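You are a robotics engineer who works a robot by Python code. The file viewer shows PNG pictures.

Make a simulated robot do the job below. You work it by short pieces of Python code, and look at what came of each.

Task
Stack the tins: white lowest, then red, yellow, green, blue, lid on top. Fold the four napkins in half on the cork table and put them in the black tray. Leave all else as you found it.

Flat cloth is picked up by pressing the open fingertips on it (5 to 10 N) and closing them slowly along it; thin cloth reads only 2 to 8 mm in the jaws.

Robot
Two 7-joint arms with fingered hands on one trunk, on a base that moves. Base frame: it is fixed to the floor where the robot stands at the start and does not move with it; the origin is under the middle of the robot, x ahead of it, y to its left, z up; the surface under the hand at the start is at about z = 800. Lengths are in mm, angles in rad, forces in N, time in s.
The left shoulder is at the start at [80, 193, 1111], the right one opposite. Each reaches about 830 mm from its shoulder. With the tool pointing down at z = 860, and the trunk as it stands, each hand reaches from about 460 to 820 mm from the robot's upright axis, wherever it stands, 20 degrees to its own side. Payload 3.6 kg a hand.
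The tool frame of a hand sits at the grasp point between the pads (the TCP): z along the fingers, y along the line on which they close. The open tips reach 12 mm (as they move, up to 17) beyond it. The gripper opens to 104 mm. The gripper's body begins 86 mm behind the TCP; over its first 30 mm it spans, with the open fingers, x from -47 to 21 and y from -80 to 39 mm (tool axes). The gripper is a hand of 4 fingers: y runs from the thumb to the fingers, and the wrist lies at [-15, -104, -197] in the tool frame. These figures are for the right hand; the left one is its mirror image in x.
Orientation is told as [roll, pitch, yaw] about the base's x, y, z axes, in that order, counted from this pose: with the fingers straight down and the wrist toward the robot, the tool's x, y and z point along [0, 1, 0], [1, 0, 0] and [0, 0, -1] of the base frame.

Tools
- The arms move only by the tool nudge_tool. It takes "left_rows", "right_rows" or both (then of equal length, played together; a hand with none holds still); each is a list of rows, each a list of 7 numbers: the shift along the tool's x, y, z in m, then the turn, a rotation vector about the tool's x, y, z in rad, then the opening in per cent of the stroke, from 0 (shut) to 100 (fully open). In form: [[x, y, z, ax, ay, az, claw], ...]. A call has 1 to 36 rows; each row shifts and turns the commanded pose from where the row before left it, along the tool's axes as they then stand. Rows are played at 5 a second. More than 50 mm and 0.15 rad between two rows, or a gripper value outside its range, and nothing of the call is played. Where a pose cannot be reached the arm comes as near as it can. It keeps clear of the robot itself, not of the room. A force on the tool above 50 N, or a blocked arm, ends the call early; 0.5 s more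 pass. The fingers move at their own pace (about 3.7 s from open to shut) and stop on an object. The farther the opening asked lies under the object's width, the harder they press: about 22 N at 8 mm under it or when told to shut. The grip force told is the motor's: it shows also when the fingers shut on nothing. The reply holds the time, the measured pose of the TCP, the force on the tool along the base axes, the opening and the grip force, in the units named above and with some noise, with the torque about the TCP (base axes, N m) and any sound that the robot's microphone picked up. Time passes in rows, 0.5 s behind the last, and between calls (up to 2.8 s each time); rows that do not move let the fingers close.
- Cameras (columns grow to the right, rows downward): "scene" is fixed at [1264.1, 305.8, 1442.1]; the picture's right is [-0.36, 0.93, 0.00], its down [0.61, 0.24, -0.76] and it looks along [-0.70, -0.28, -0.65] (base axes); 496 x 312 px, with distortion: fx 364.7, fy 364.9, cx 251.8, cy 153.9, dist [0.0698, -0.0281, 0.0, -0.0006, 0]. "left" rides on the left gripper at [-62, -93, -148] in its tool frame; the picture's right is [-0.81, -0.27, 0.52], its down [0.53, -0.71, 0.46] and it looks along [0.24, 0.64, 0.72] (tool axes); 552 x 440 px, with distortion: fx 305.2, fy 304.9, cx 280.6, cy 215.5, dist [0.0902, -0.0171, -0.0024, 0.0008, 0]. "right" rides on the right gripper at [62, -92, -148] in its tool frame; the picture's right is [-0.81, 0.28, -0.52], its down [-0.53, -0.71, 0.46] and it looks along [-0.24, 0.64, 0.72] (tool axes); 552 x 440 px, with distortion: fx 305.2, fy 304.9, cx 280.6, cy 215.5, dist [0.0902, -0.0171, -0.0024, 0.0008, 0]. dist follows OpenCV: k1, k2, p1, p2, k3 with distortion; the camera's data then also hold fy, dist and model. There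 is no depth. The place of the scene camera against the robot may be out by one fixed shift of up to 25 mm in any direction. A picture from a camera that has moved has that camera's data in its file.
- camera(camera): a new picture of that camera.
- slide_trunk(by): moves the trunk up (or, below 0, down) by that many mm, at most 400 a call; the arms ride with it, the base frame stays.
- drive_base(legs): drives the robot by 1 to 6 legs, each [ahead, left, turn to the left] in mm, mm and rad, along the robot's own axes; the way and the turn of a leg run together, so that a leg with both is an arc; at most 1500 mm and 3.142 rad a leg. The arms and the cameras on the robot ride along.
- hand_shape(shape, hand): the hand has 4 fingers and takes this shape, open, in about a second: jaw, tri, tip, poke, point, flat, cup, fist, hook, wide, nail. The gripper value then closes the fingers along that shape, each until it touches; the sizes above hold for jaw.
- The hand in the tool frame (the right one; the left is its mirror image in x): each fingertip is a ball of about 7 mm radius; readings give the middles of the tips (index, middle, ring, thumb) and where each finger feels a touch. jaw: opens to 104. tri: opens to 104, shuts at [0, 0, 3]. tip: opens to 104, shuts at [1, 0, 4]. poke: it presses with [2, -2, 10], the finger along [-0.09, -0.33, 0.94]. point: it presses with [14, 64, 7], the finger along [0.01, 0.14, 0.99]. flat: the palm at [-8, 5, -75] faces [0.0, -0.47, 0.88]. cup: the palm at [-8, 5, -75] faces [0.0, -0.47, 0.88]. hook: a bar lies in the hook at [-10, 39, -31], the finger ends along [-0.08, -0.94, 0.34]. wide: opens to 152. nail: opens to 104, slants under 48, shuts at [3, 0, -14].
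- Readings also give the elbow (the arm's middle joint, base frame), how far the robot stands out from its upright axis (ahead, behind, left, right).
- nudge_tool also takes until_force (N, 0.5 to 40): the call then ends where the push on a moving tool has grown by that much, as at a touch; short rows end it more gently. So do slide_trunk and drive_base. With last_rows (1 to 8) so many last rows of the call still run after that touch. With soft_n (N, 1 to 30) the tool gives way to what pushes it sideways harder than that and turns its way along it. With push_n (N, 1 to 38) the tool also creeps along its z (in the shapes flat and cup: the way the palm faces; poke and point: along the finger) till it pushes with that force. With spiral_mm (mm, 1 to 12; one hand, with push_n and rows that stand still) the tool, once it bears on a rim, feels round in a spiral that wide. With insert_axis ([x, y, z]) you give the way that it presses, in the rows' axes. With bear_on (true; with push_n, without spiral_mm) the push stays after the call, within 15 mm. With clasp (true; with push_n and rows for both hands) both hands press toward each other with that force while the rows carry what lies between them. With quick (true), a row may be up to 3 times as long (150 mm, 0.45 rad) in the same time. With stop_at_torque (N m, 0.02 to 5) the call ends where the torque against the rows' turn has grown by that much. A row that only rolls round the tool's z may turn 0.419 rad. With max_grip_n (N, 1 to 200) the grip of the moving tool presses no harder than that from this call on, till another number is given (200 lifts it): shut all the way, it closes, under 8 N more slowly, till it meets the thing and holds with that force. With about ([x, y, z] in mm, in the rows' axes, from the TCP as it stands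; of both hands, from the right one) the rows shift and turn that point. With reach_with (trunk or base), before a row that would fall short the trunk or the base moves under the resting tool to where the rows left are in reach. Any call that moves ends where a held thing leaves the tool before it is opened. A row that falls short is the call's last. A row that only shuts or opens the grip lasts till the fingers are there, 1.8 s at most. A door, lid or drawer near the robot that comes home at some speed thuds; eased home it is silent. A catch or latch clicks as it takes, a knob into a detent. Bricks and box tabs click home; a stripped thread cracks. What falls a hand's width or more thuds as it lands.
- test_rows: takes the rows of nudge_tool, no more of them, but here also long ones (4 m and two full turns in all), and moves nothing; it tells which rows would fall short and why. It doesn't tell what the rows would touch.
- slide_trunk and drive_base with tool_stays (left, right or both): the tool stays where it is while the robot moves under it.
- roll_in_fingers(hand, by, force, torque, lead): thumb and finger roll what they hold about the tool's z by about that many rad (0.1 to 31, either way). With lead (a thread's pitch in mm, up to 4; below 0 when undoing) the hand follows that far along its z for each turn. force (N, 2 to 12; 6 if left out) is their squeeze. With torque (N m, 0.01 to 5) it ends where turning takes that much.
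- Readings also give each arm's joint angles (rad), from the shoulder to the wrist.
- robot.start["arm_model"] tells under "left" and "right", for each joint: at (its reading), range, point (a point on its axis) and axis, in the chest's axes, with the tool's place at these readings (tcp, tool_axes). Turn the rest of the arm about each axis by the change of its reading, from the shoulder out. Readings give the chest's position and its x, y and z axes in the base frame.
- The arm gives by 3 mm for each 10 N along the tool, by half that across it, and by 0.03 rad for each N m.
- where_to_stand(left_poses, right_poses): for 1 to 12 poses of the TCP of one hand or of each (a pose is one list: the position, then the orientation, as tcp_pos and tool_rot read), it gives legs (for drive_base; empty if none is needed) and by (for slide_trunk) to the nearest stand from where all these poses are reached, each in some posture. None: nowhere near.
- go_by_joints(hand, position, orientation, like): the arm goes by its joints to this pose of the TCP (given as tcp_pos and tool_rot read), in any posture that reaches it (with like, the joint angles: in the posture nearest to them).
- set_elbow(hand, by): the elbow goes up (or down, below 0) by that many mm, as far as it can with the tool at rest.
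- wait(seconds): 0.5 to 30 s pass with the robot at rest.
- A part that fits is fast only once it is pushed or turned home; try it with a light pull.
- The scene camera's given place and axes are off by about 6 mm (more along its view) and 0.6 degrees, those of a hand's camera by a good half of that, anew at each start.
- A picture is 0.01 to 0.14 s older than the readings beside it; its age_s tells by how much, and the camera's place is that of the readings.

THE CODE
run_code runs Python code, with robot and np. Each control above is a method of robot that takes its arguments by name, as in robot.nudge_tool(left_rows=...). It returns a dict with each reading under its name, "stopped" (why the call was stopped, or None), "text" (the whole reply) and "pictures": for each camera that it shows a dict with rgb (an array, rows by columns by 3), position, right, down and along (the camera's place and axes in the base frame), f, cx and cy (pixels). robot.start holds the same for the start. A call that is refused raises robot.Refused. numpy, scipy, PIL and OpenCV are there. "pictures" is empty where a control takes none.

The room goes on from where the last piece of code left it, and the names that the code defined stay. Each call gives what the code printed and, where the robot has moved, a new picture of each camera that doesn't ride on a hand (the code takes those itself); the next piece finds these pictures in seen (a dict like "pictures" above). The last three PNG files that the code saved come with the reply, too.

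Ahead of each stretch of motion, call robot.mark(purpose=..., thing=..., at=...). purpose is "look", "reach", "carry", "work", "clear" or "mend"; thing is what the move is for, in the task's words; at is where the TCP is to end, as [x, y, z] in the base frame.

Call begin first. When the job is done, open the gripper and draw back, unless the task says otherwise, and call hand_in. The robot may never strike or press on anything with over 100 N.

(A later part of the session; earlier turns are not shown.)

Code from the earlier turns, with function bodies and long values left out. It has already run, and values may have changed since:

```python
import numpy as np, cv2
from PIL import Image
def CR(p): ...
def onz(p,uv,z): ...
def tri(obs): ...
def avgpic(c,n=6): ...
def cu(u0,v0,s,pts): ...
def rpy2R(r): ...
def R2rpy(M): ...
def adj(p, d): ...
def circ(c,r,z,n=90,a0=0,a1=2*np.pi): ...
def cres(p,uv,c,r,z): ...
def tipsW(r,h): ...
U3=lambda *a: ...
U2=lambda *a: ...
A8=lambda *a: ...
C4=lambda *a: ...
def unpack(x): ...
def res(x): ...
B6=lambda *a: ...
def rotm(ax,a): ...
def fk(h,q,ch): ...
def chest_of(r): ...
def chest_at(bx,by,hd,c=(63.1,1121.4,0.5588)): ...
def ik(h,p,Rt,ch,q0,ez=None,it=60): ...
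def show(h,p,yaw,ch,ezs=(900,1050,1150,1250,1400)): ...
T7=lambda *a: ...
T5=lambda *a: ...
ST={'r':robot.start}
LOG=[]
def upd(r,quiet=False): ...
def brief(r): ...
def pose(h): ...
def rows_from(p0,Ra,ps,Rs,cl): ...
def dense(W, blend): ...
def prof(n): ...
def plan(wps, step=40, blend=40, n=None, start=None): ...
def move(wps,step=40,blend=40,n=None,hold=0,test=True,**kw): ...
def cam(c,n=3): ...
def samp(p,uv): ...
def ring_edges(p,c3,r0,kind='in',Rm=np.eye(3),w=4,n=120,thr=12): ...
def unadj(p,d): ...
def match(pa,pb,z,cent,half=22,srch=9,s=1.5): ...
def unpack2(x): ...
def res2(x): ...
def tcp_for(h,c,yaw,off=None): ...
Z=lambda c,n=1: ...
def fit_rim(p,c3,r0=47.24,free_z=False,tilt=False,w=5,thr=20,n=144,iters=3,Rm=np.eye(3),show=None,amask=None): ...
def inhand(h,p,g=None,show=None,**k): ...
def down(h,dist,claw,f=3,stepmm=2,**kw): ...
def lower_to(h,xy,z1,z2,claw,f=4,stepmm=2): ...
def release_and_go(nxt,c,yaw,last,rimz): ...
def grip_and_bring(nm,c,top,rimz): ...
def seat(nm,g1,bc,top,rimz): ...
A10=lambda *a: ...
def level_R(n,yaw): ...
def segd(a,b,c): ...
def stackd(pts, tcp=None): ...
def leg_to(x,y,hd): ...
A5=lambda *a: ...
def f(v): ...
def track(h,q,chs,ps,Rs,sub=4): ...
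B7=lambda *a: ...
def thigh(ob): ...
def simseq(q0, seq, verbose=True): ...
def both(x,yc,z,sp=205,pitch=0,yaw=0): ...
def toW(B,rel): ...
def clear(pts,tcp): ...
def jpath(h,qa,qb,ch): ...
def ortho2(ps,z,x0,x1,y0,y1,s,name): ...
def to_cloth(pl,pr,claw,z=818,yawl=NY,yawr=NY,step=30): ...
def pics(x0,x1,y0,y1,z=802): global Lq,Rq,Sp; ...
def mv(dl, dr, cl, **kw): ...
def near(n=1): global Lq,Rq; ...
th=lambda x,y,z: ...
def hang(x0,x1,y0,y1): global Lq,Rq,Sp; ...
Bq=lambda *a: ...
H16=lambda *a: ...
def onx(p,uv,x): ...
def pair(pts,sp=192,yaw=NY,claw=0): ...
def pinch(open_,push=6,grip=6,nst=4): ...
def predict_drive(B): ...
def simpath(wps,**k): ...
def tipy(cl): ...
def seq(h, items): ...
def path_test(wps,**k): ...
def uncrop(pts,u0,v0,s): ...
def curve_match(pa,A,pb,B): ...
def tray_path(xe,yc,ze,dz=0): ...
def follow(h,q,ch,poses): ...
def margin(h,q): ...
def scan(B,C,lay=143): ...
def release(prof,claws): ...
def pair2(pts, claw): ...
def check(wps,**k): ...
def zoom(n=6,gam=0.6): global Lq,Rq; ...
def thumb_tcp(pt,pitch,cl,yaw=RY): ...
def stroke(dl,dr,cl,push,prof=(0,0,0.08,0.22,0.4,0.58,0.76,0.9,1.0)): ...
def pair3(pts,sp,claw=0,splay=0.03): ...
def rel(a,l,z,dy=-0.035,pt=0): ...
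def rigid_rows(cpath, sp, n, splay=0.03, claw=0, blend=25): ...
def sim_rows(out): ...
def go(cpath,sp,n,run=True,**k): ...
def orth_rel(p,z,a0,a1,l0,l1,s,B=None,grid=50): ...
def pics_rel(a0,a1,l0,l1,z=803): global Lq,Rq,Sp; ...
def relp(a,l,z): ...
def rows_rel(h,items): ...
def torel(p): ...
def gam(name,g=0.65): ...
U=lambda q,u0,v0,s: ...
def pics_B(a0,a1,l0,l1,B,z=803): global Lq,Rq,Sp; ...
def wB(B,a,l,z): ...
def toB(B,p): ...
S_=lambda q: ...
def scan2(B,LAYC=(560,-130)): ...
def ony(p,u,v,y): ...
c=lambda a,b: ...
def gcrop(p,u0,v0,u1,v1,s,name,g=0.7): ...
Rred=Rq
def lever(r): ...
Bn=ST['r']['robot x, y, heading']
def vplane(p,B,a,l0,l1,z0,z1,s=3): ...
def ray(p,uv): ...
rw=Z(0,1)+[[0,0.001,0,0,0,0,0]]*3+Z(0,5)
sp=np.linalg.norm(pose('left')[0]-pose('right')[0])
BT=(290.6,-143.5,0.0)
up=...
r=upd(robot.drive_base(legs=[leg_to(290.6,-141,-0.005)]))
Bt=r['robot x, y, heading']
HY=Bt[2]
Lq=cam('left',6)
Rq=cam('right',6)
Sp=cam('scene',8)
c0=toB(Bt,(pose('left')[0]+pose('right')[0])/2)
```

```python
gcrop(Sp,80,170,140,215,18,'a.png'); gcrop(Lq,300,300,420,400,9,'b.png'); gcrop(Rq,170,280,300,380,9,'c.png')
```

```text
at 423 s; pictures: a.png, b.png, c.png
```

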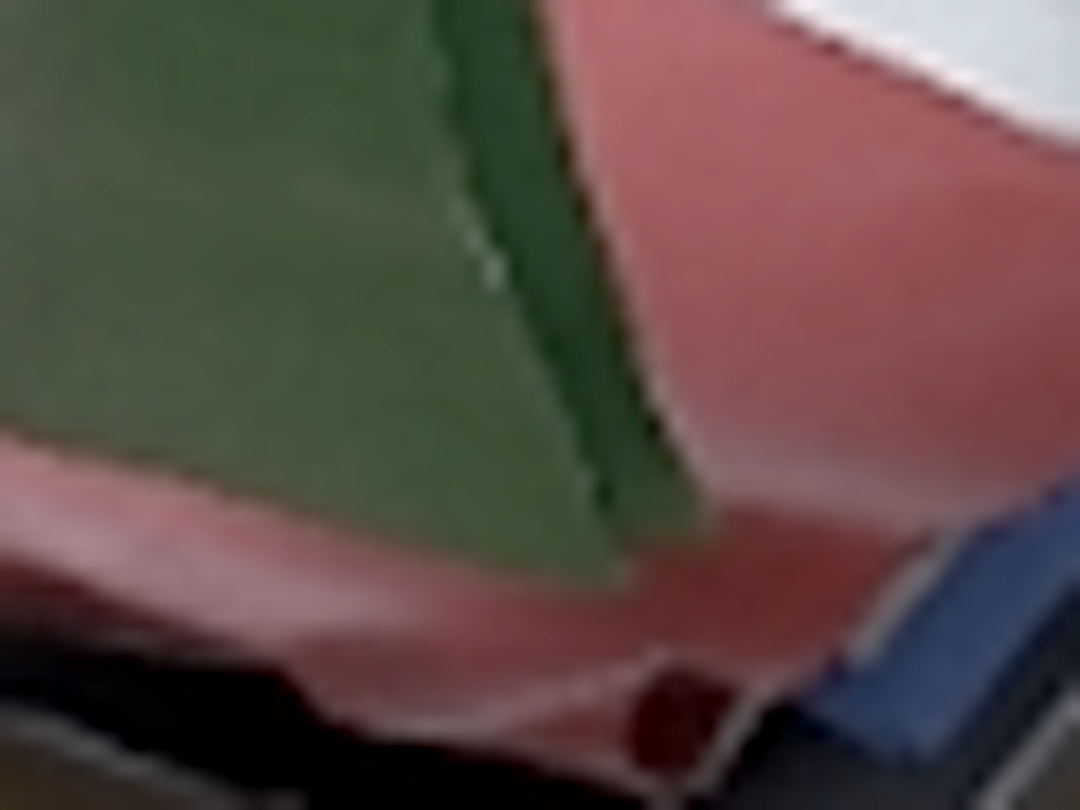

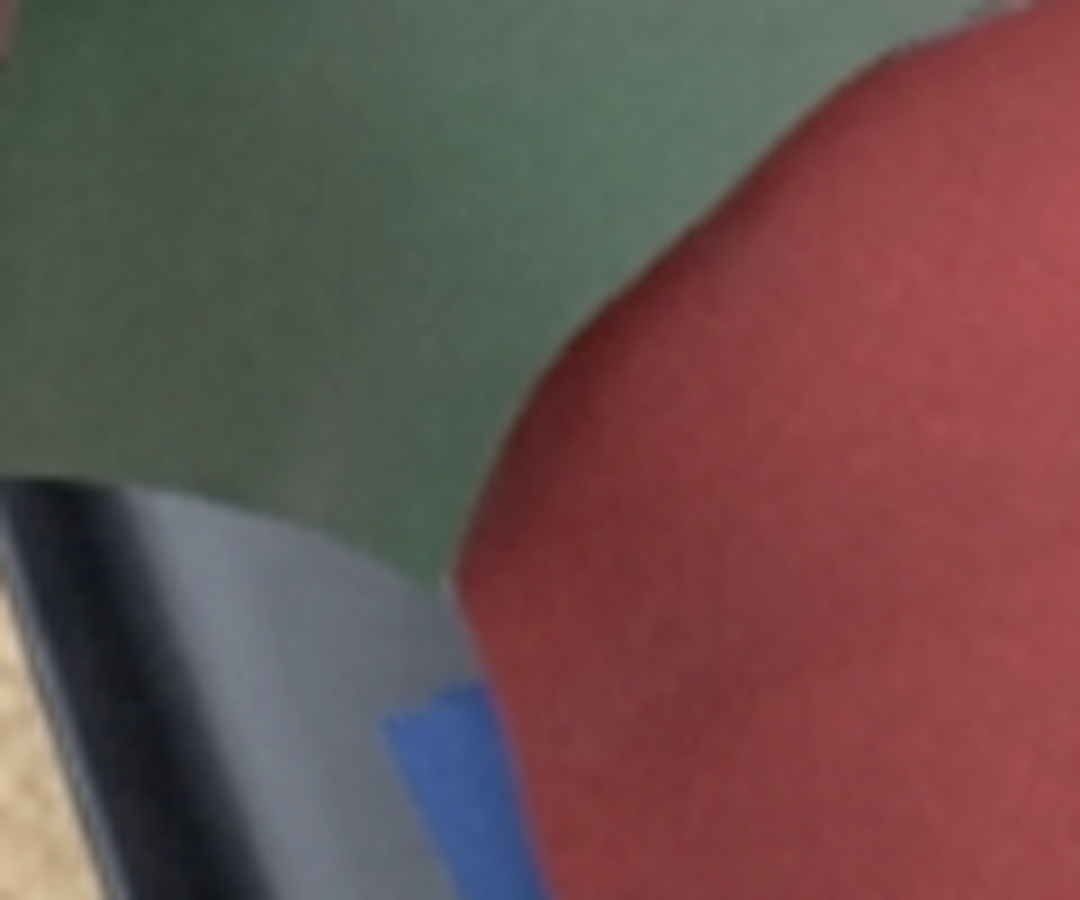

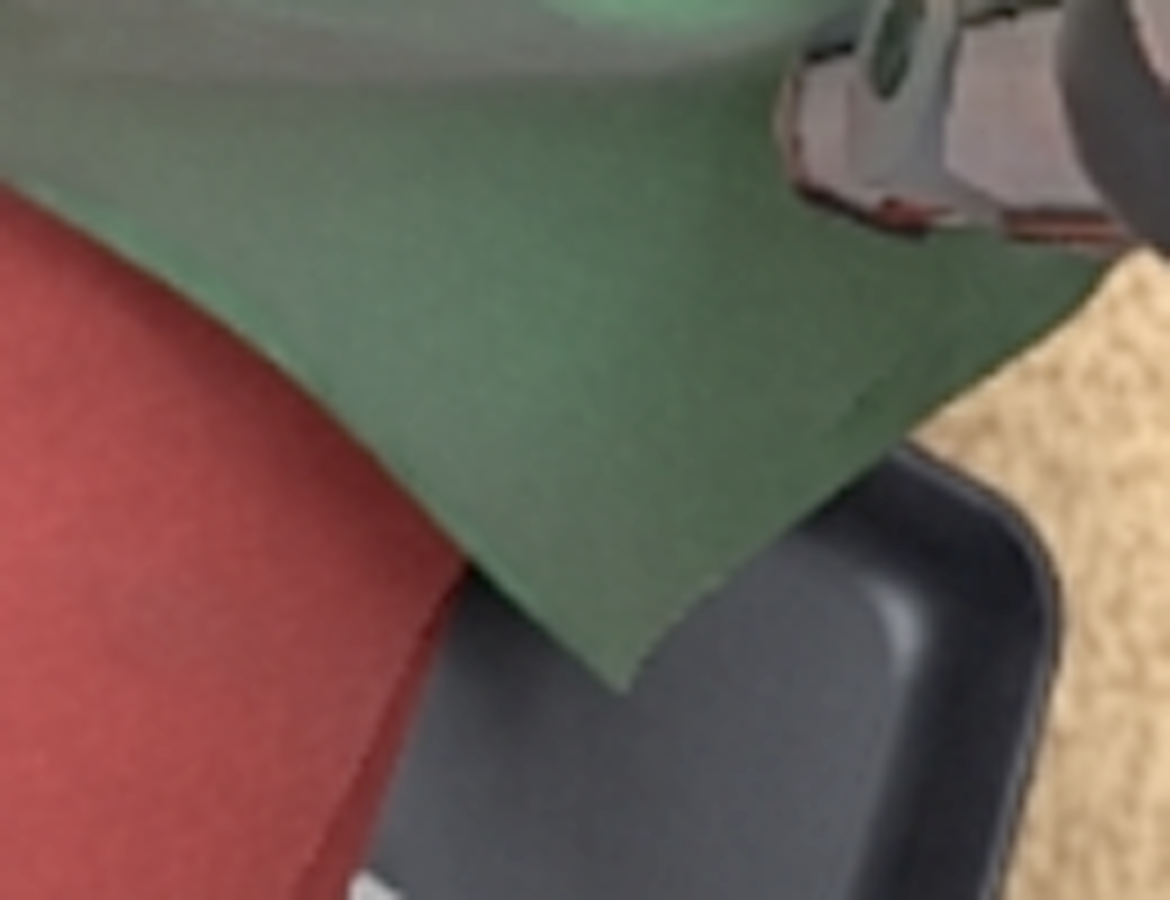

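```python
print('left near corner',tri([(Sp,(80+718/18-.5,170+522/18-.5)),(Lq,(300+442/9-.5,300+598/9-.5))]))
for z in (850,860,870,880): print('right corner',z,onz(Rq,(170+625/9-.5,280+694/9-.5),z).round())
for z in (845,855): print('left far corner',z,onz(Sp,(80+630/18-.5,170+585/18-.5),z).round())
# red corners by triangulation
print('red NL top corner',tri([(Rred,(180+222/9-.5,340+792/9-.5)),(cam('scene',5),(152.0,182.5))]))
Image.fromarray(cv2.resize(Sp['rgb'][130:240,0:190],None,fx=8,fy=8,interpolation=cv2.INTER_CUBIC)).save('a.png')
lay=[(903,-263,966,-0.03),(897,-264,951,-0.03),(868,-264,934,-0.03),(838,-265,911,-0.03),(776,-266,852,-0.03),(752,-266,839,-0.03)]
go(lay,180,20,run=False,splay=0.01,blend=15)
```

```text
left near corner (array([ 873.05 , -145.913,  842.989]), [array([ 0.3, -0.1]), array([ 0.1, -0.9])])
right corner 850 [ 872. -396.  850.]
right corner 860 [ 870. -393.  860.]
right corner 870 [ 867. -389.  870.]
right corner 880 [ 864. -385.  880.]
left far corner 845 [ 887. -148.  845.]
left far corner 855 [ 893. -140.  855.]
red NL top corner (array([ 788.904, -125.039,  818.532]), [array([ 1.6, -1.2]), array([0.5, 0.1])])
left end [ 755. -176.  839.] elbow [ 500.   89. 1013.] stack clearance 233 elbow ymax 89 err 0.0
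right end [ 749. -356.  839.] elbow [ 463. -574. 1130.] stack clearance 29 elbow ymax -524 err 0.0
max step 12 every row is in reach
at 423 s; pictures: scene, a.png
```

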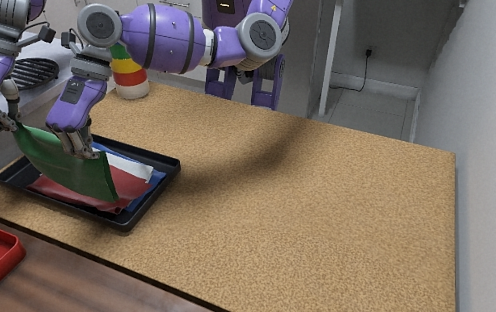

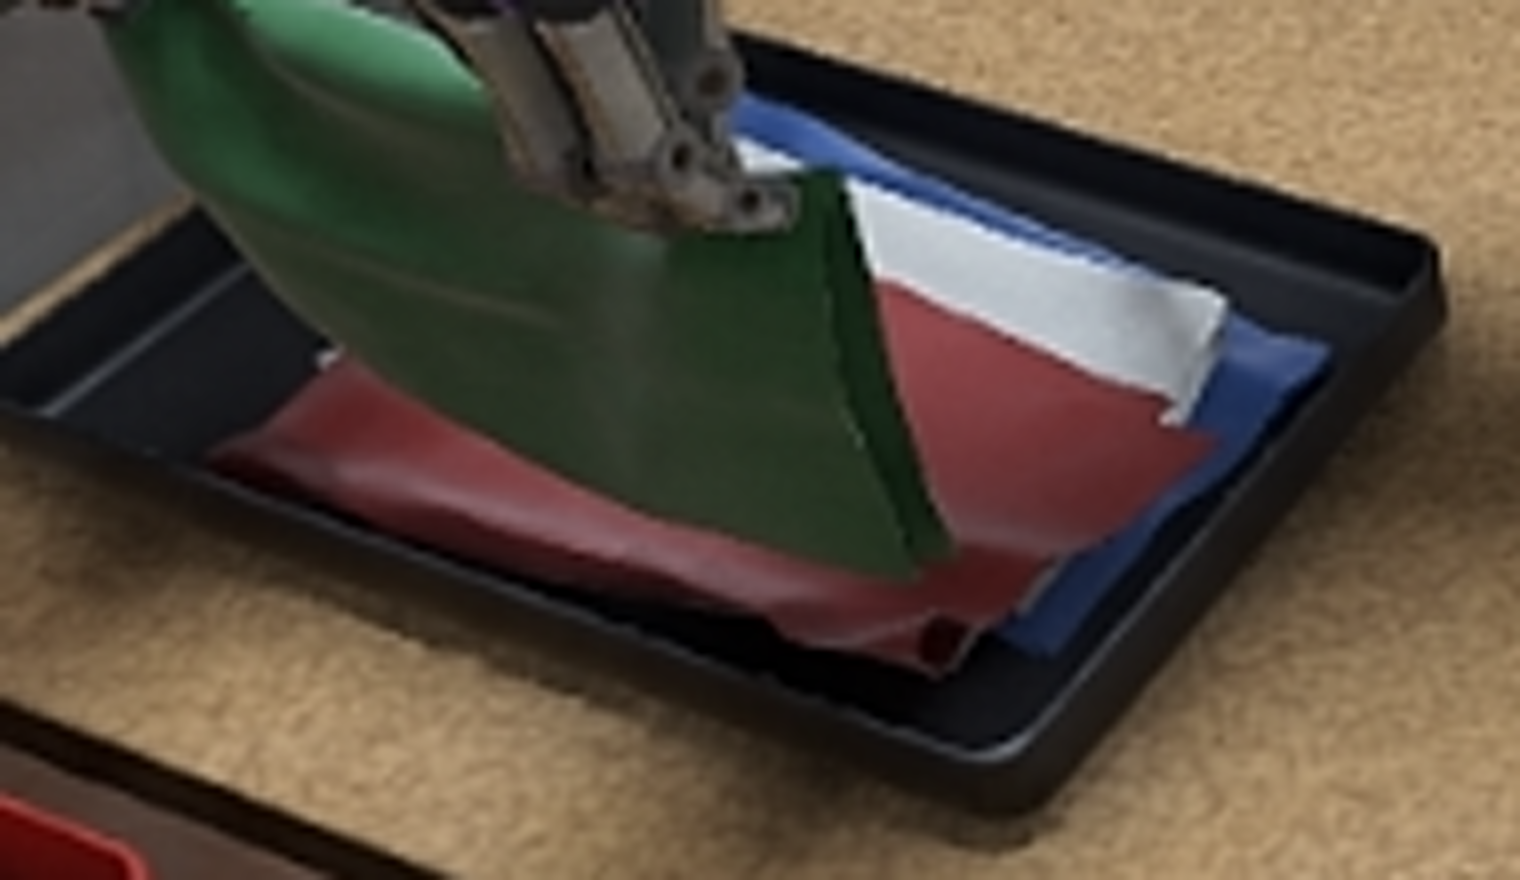

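```python
r=ST['r']; ch=chest_of(r); q0=np.array(r['right_joint angles']); P0,R0_=pose('right')
for yc in (-252,-258):
  lay=[(903,yc-4,966,-0.03),(897,yc-1,951,-0.03),(868,yc,934,-0.03),(838,yc,911,-0.03),(776,yc,852,-0.03),(752,yc,839,-0.03)]
  rows,out=rigid_rows(lay,180,20,splay=0.01,blend=15)
  for dz in (0,30,50,70):
    q,e,pts=ik('right',P0,R0_,ch,q0,ez=r['right_elbow'][2]+dz,it=200); q,e,pts=ik('right',P0,R0_,ch,q); e0=pts[3].round(); cm=1e9; mm=9
    for p,R in zip(*out['right']):
        q,e,pts=ik('right',p,R,ch,q,it=25); cm=min(cm,clear(pts,p)); mm=min(mm,margin('right',q)[0])
    print(yc,dz,e0,'end',pts[3].round(),'clr %.0f'%cm,mm)
for l in LOG:
    if 'right_elbow' in l and l['time_s'] in (174.5,246.3): print(l['time_s'],l['right_tcp_pos'],l['right_elbow'], clear(fk('right',np.array(l['right_joint angles']),chest_of(l))[2],np.array(l['right_tcp_pos'])))
```

```text
-252 0 [ 548. -533. 1180.] end [ 470. -568. 1125.] clr 26 0.61
-252 30 [ 553. -538. 1210.] end [ 487. -570. 1150.] clr 41 0.61
-252 50 [ 557. -538. 1230.] end [ 499. -569. 1165.] clr 50 0.61
-252 70 [ 561. -537. 1250.] end [ 510. -567. 1180.] clr 58 0.61
-258 0 [ 548. -533. 1180.] end [ 467. -570. 1127.] clr 28 0.61
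-258 30 [ 553. -538. 1210.] end [ 484. -573. 1151.] clr 42 0.61
-258 50 [ 557. -538. 1230.] end [ 496. -572. 1167.] clr 50 0.61
-258 70 [ 561. -537. 1250.] end [ 507. -570. 1181.] clr 58 0.61
174.5 [746.6, -351.9, 824.0] [530.0, -566.0, 1196.0] 62.14153609346157
246.3 [757.9, -360.5, 829.3] [511.0, -575.0, 1177.0] 59.936118818775384
at 423 s; pictures: none, as the robot has not moved
```

```python
robot.mark(purpose="carry",thing="green napkin",at=[756,-255,839])
r=upd(robot.set_elbow(hand='right',by=70))
yc=-255
lay=[(903,yc-3,968,-0.01),(880,yc,955,0.0),(848,yc,926,0.01),(785,yc,856,0.02),(756,yc,839,0.02)]
N=19
rows,out=rigid_rows(lay,180,N,splay=0.01,blend=14)
cx=np.array([(a[2]+b[2])/2 for a,b in zip(out['left'][0],out['right'][0])])
tilt=np.interp(cx,[845,900,966,983],[0,14,14,0])
out['right']=([p-[0,0,t] for p,t in zip(out['right'][0],tilt)],out['right'][1])
rows={h+'_rows':rows_from(*pose(h),*out[h],[0]*N) for h in out}
t=robot.test_rows(**rows)['text']; print(t.split('\n')[0]); sim_rows(out)
ch=chest_of(r); q=np.array(r['right_joint angles']); cm=1e9
for p,R in zip(*out['right']):
    q,e,pts=ik('right',p,R,ch,q,it=25); cm=min(cm,clear(pts,p))
if 'every row' in t and cm>=52:
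    r=upd(robot.nudge_tool(**rows))
pics(680,950,-480,-80,826)
```

```text
t 424.7 stopped: None | base [289.2, -137.8, 0.007] chest [306.3, -137.4, 1277.6] out [640.0, 260.0, 260.0, 470.0]
  l [891.0, -172.7, 981.6] [0.005, 0.002, -0.038] F [-0.2, 0.0, -0.2] w 0.0 g 13.2 elb [592.0, 47.0, 1109.0]
  r [886.2, -350.2, 983.6] [-0.002, 0.0, -0.016] F [-0.1, -0.1, -0.1] w 0.0 g 13.3 elb [560.0, -537.0, 1246.0]
every row is in reach
left end [ 754. -165.  839.] elbow [ 497.   94. 1013.] stack clearance 236 elbow ymax 94 err 0.0
right end [ 758. -345.  839.] elbow [ 507. -568. 1178.] stack clearance 61 elbow ymax -528 err 0.0
t 429.2 stopped: None | base [289.2, -137.8, 0.007] chest [306.8, -137.4, 1276.9] out [510.0, 260.0, 300.0, 500.0]
  l [754.2, -164.8, 839.5] [-0.002, -0.003, 0.01] F [-0.2, 0.2, -0.1] w 0.0 g 13.4 elb [495.0, 94.0, 1011.0]
  r [758.0, -345.2, 839.5] [-0.004, 0.004, 0.031] F [0.1, -0.3, 0.1] w 0.0 g 13.2 elb [508.0, -568.0, 1178.0]
   + left joints allow a turn about the tool's z of : [2.618, -1.396]
   + right joints allow a turn about the tool's z of : [2.269, -0.698]
at 429 s; pictures: scene, a.png, b.png, c.png
```

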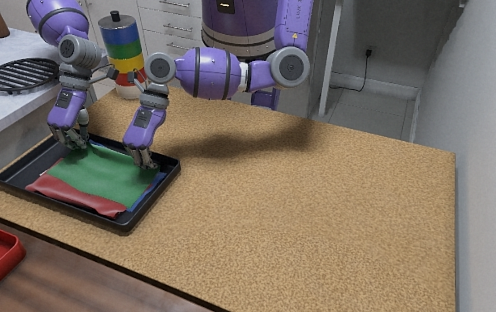

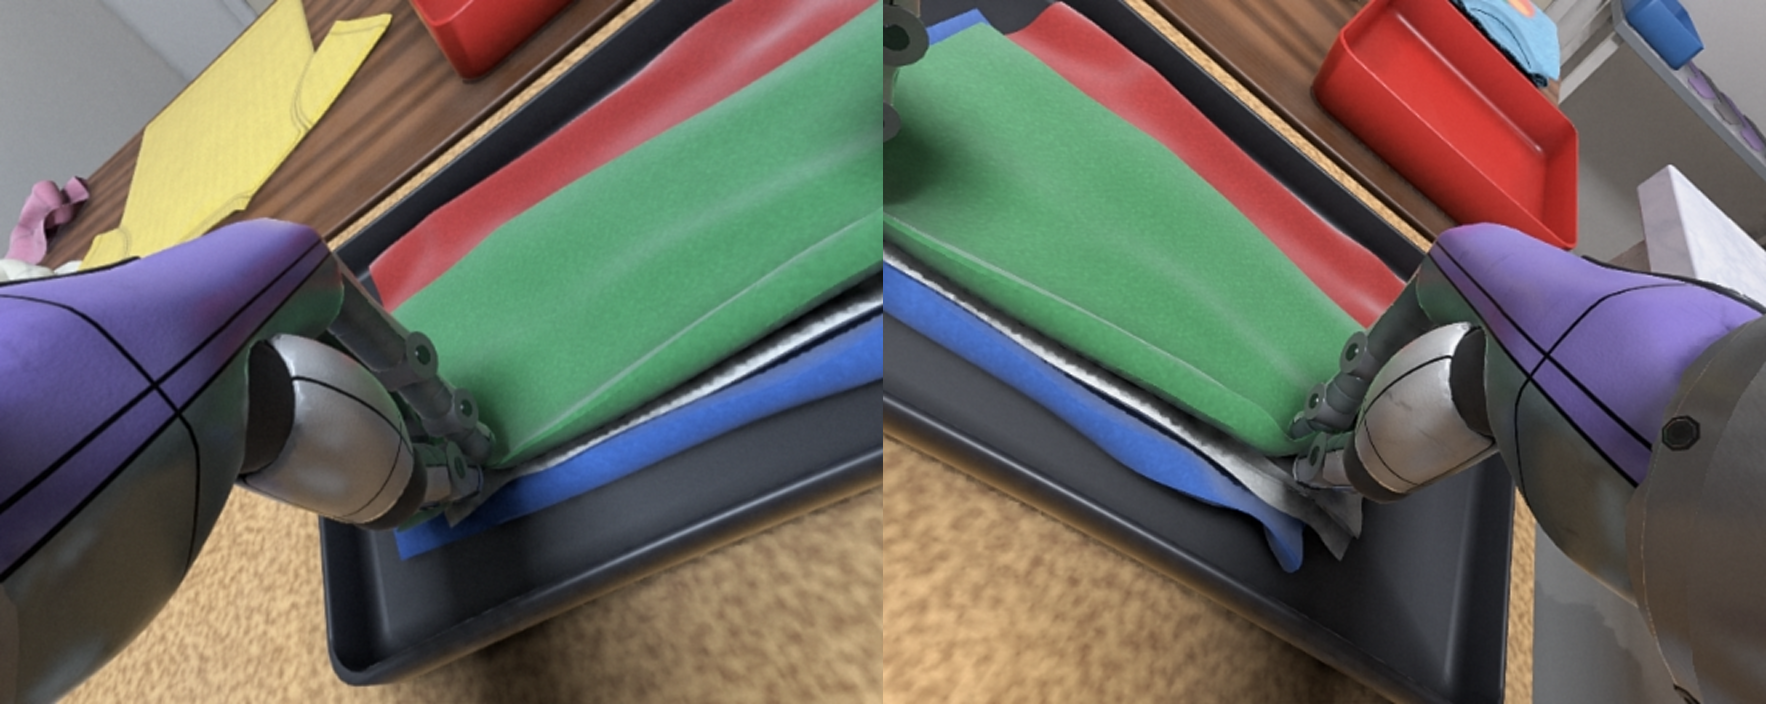

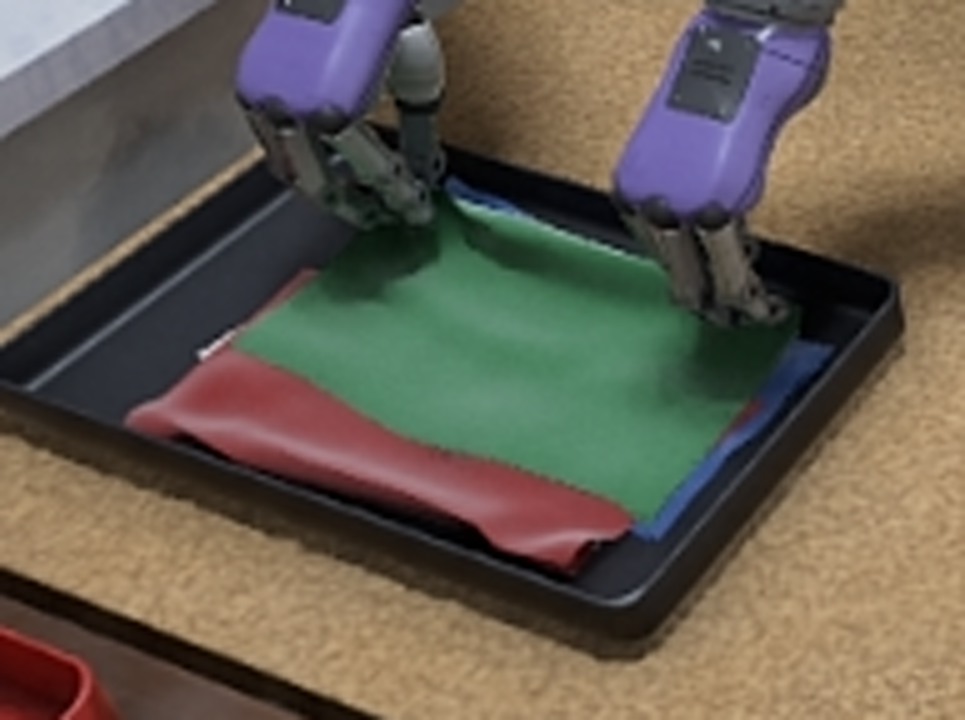

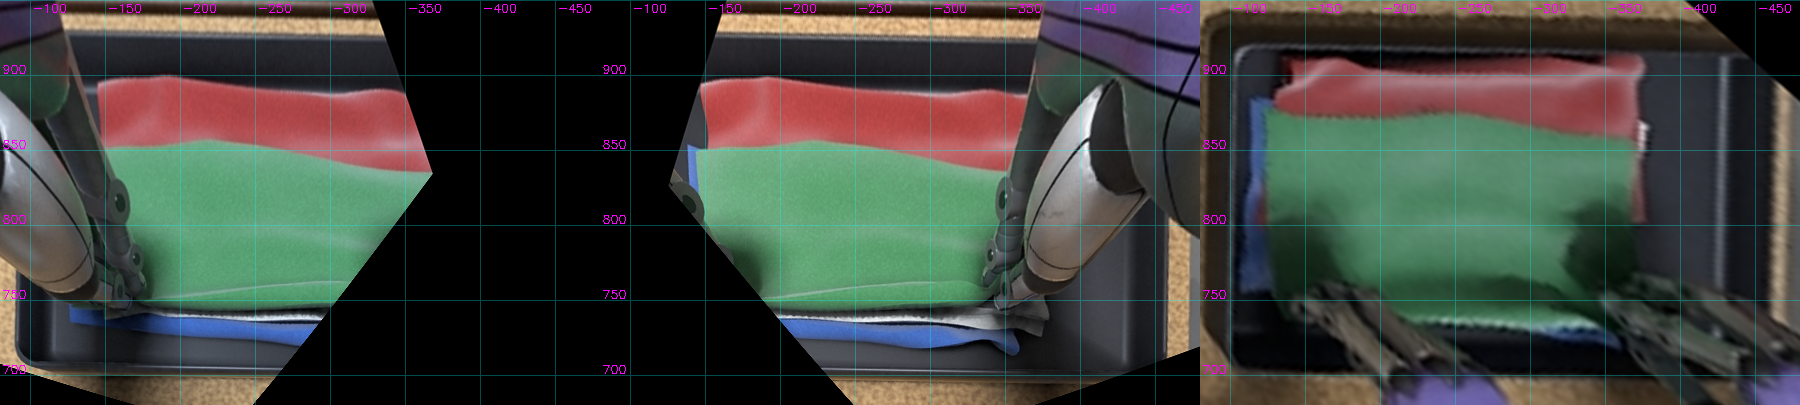

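```python
Sp=cam('scene',14);Lq=cam('left',8);Rq=cam('right',8)
gcrop(Sp,100,155,175,220,16,'a.png',0.8); gcrop(Sp,30,140,105,205,16,'b.png',0.8); gcrop(Rq,0,0,200,140,7,'c.png',0.8)
```

```text
at 429 s; pictures: a.png, b.png, c.png
```

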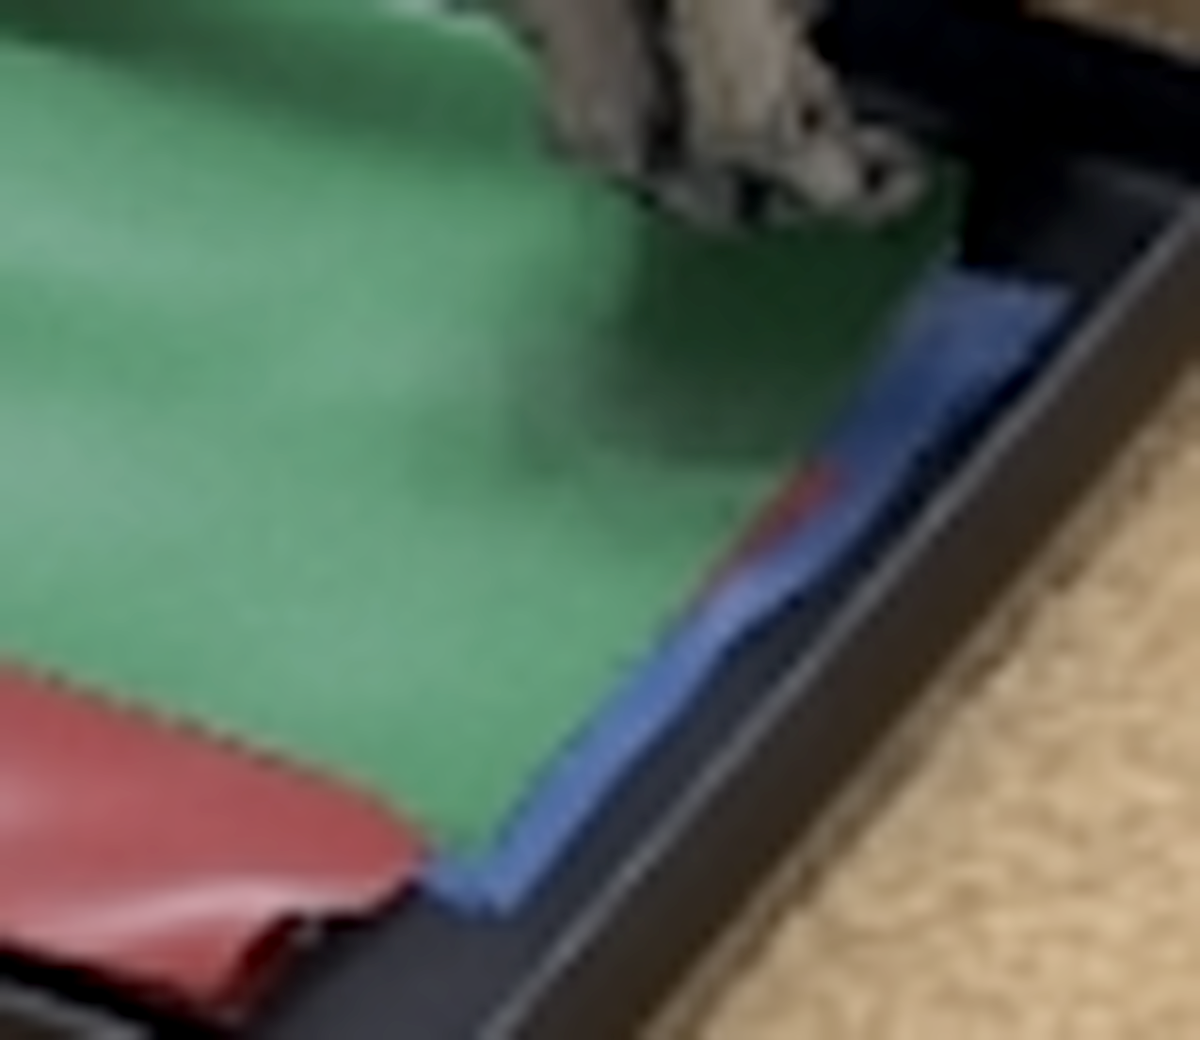

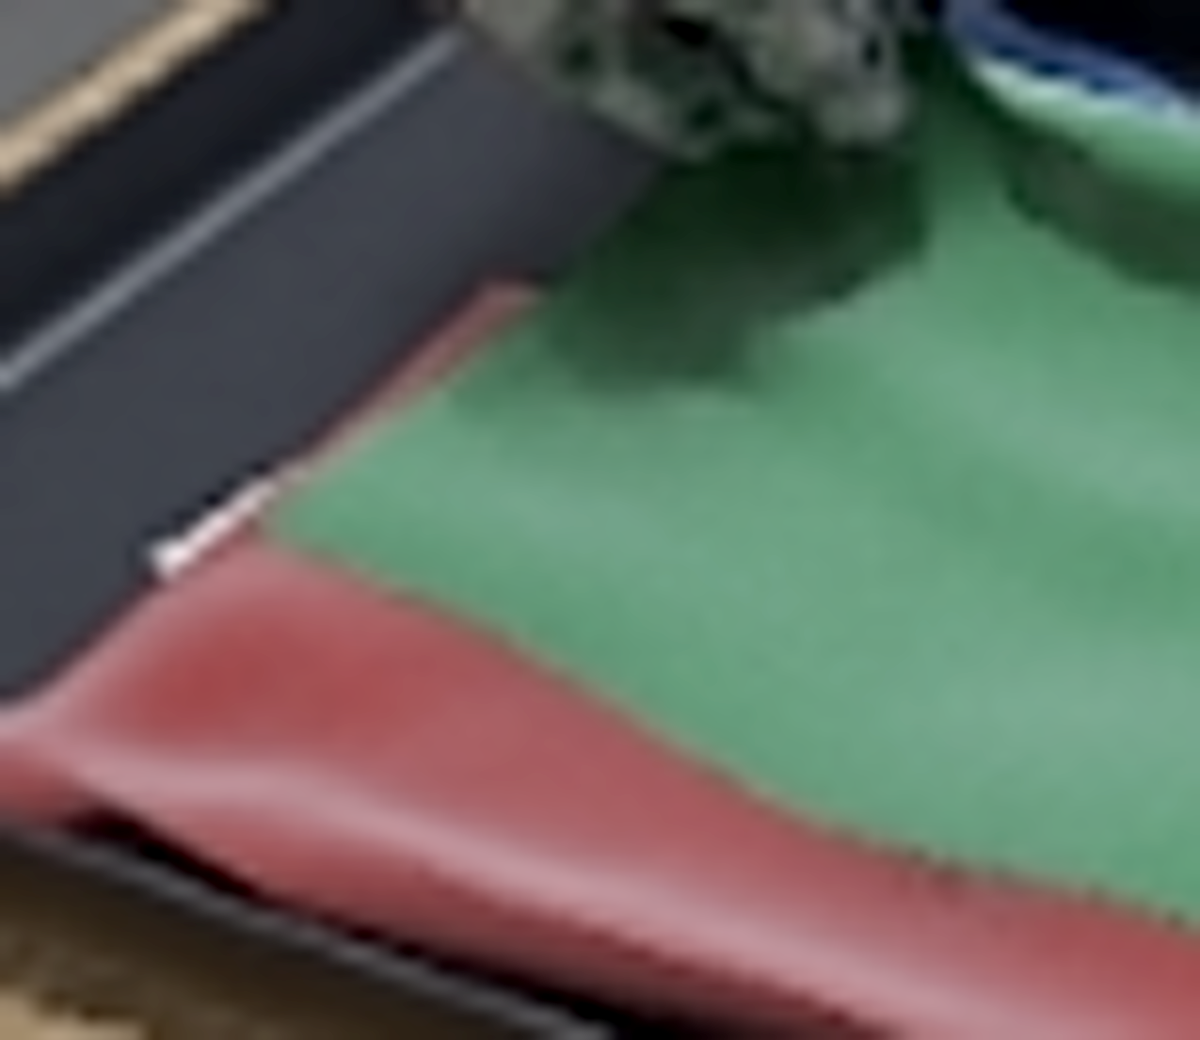

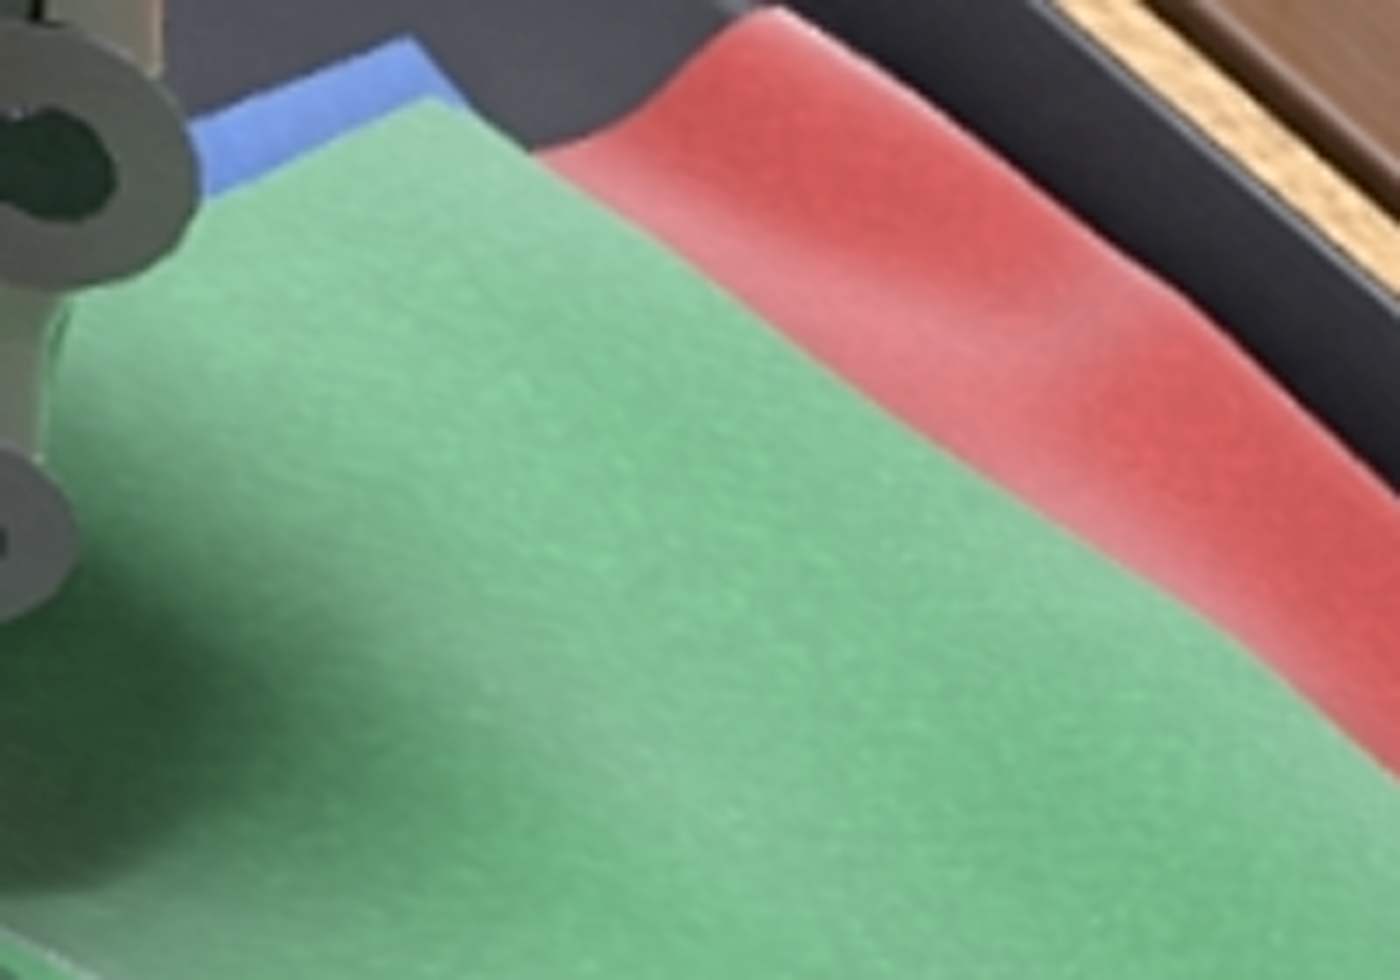

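```python
robot.mark(purpose="clear",thing="green napkin",at=[756,-255,910])
r=release([(0,0,0)]*3+[(0,0,2),(0,0,7),(0,0,16),(0,0,30),(0,0,47),(0,0,61),(0,0,70)],[7,13,18,22,27,32,37,43,48,53])
pics(680,950,-480,-80,818)
```

```text
t 432.8 stopped: None | base [289.2, -137.8, 0.007] chest [307.1, -137.3, 1276.3] out [540.0, 260.0, 290.0, 520.0]
  l [754.6, -164.7, 908.9] [-0.002, -0.003, 0.01] F [-0.4, 0.1, -0.2] w 53.5 g 0.1 elb [516.0, 94.0, 1025.0]
  r [757.3, -345.2, 908.6] [-0.003, 0.002, 0.03] F [0.3, -0.3, 0.1] w 53.2 g 0.0 elb [500.0, -584.0, 1212.0]
   + left joints allow a turn about the tool's z of : [2.967, -1.047]
   + right joints allow a turn about the tool's z of : [2.094, -0.698]
at 433 s; pictures: scene, a.png, b.png, c.png
```

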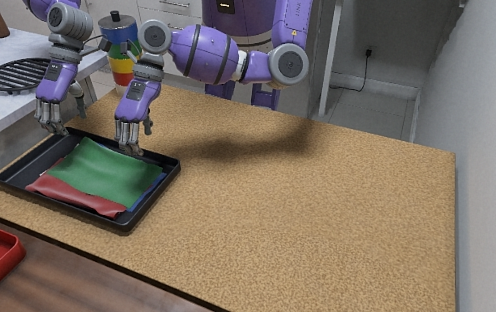

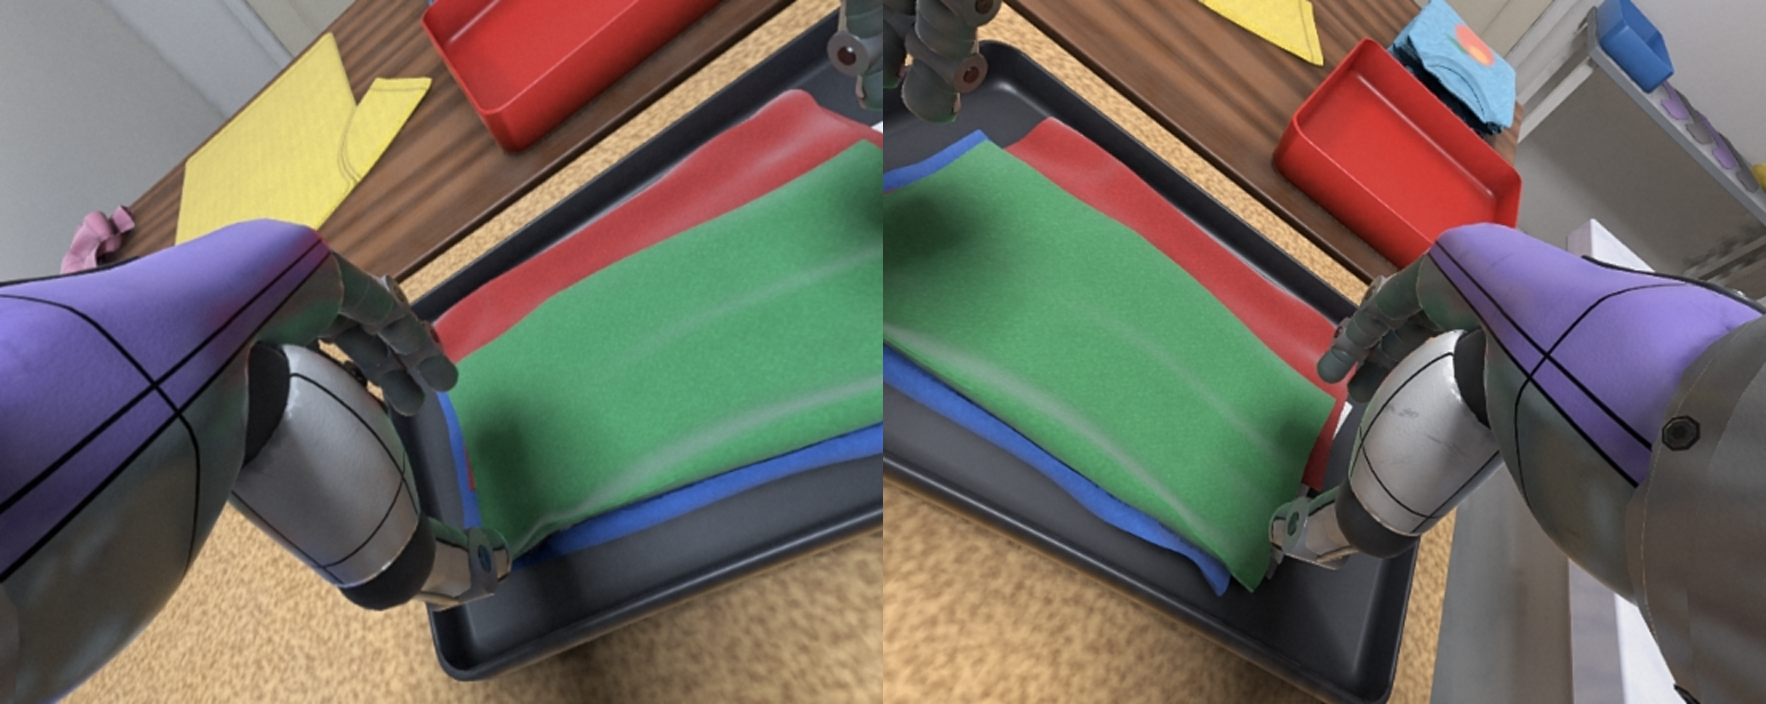

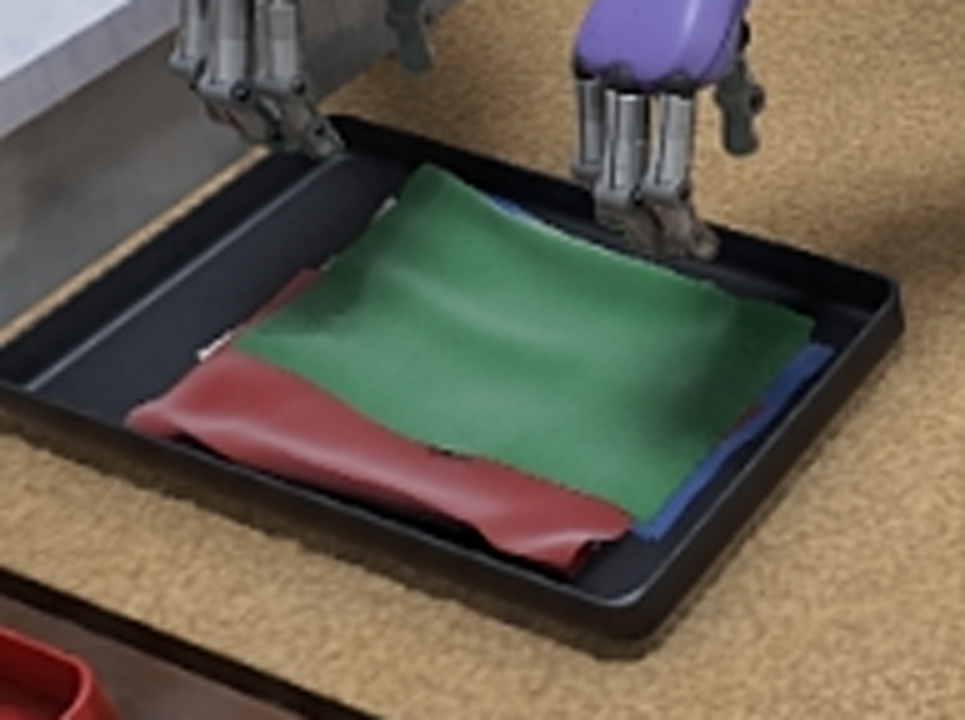

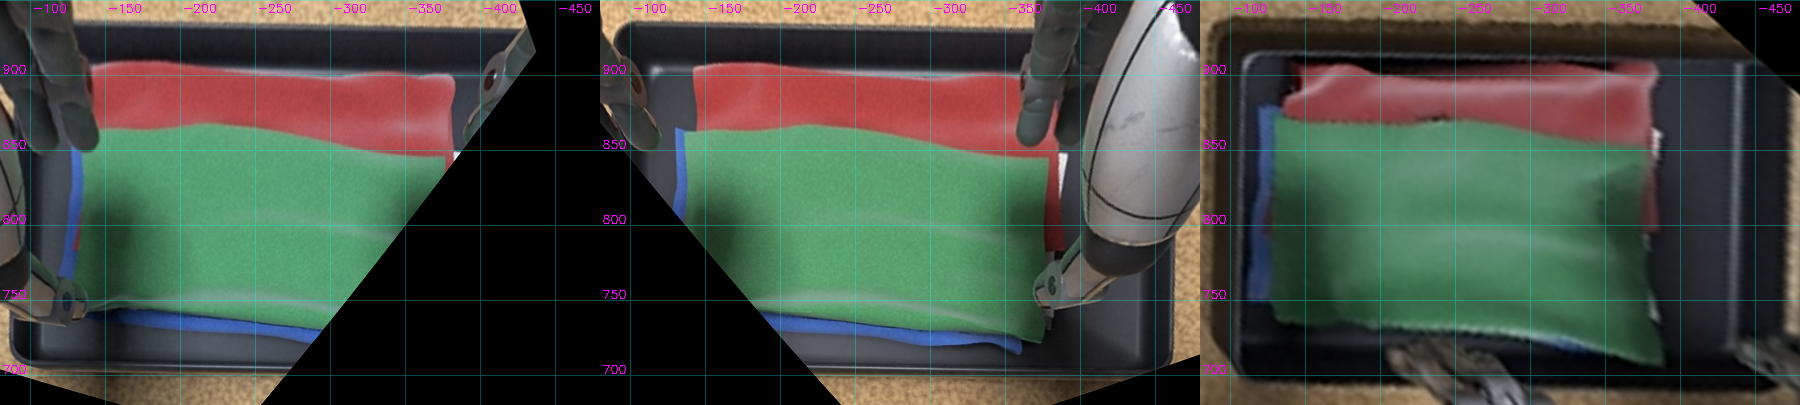

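```python
wp={'left':[((745,-150,960),0.01,75),((705,-70,1030),0.01,100)],'right':[((752,-338,965),0.03,75),((725,-285,1040),0.03,100)]}
check(wp,step=32)
Sp=cam('scene',10); S0=robot.start['pictures']['scene']['rgb']
Image.fromarray(np.concatenate([cv2.resize(a,None,fx=2.4,fy=2.4,interpolation=cv2.INTER_CUBIC) for a in (S0,Sp['rgb'])],0)).save('a.png')
```

```text
7 rows; spacing 183..216 every row is in reach
left end elbow [ 522.  159. 1050.] stack clearance 251 elbow ymax 159 err 0.0
right end elbow [ 523. -574. 1259.] stack clearance 103 elbow ymax -574 err 0.0
at 433 s; pictures: scene, a.png
```

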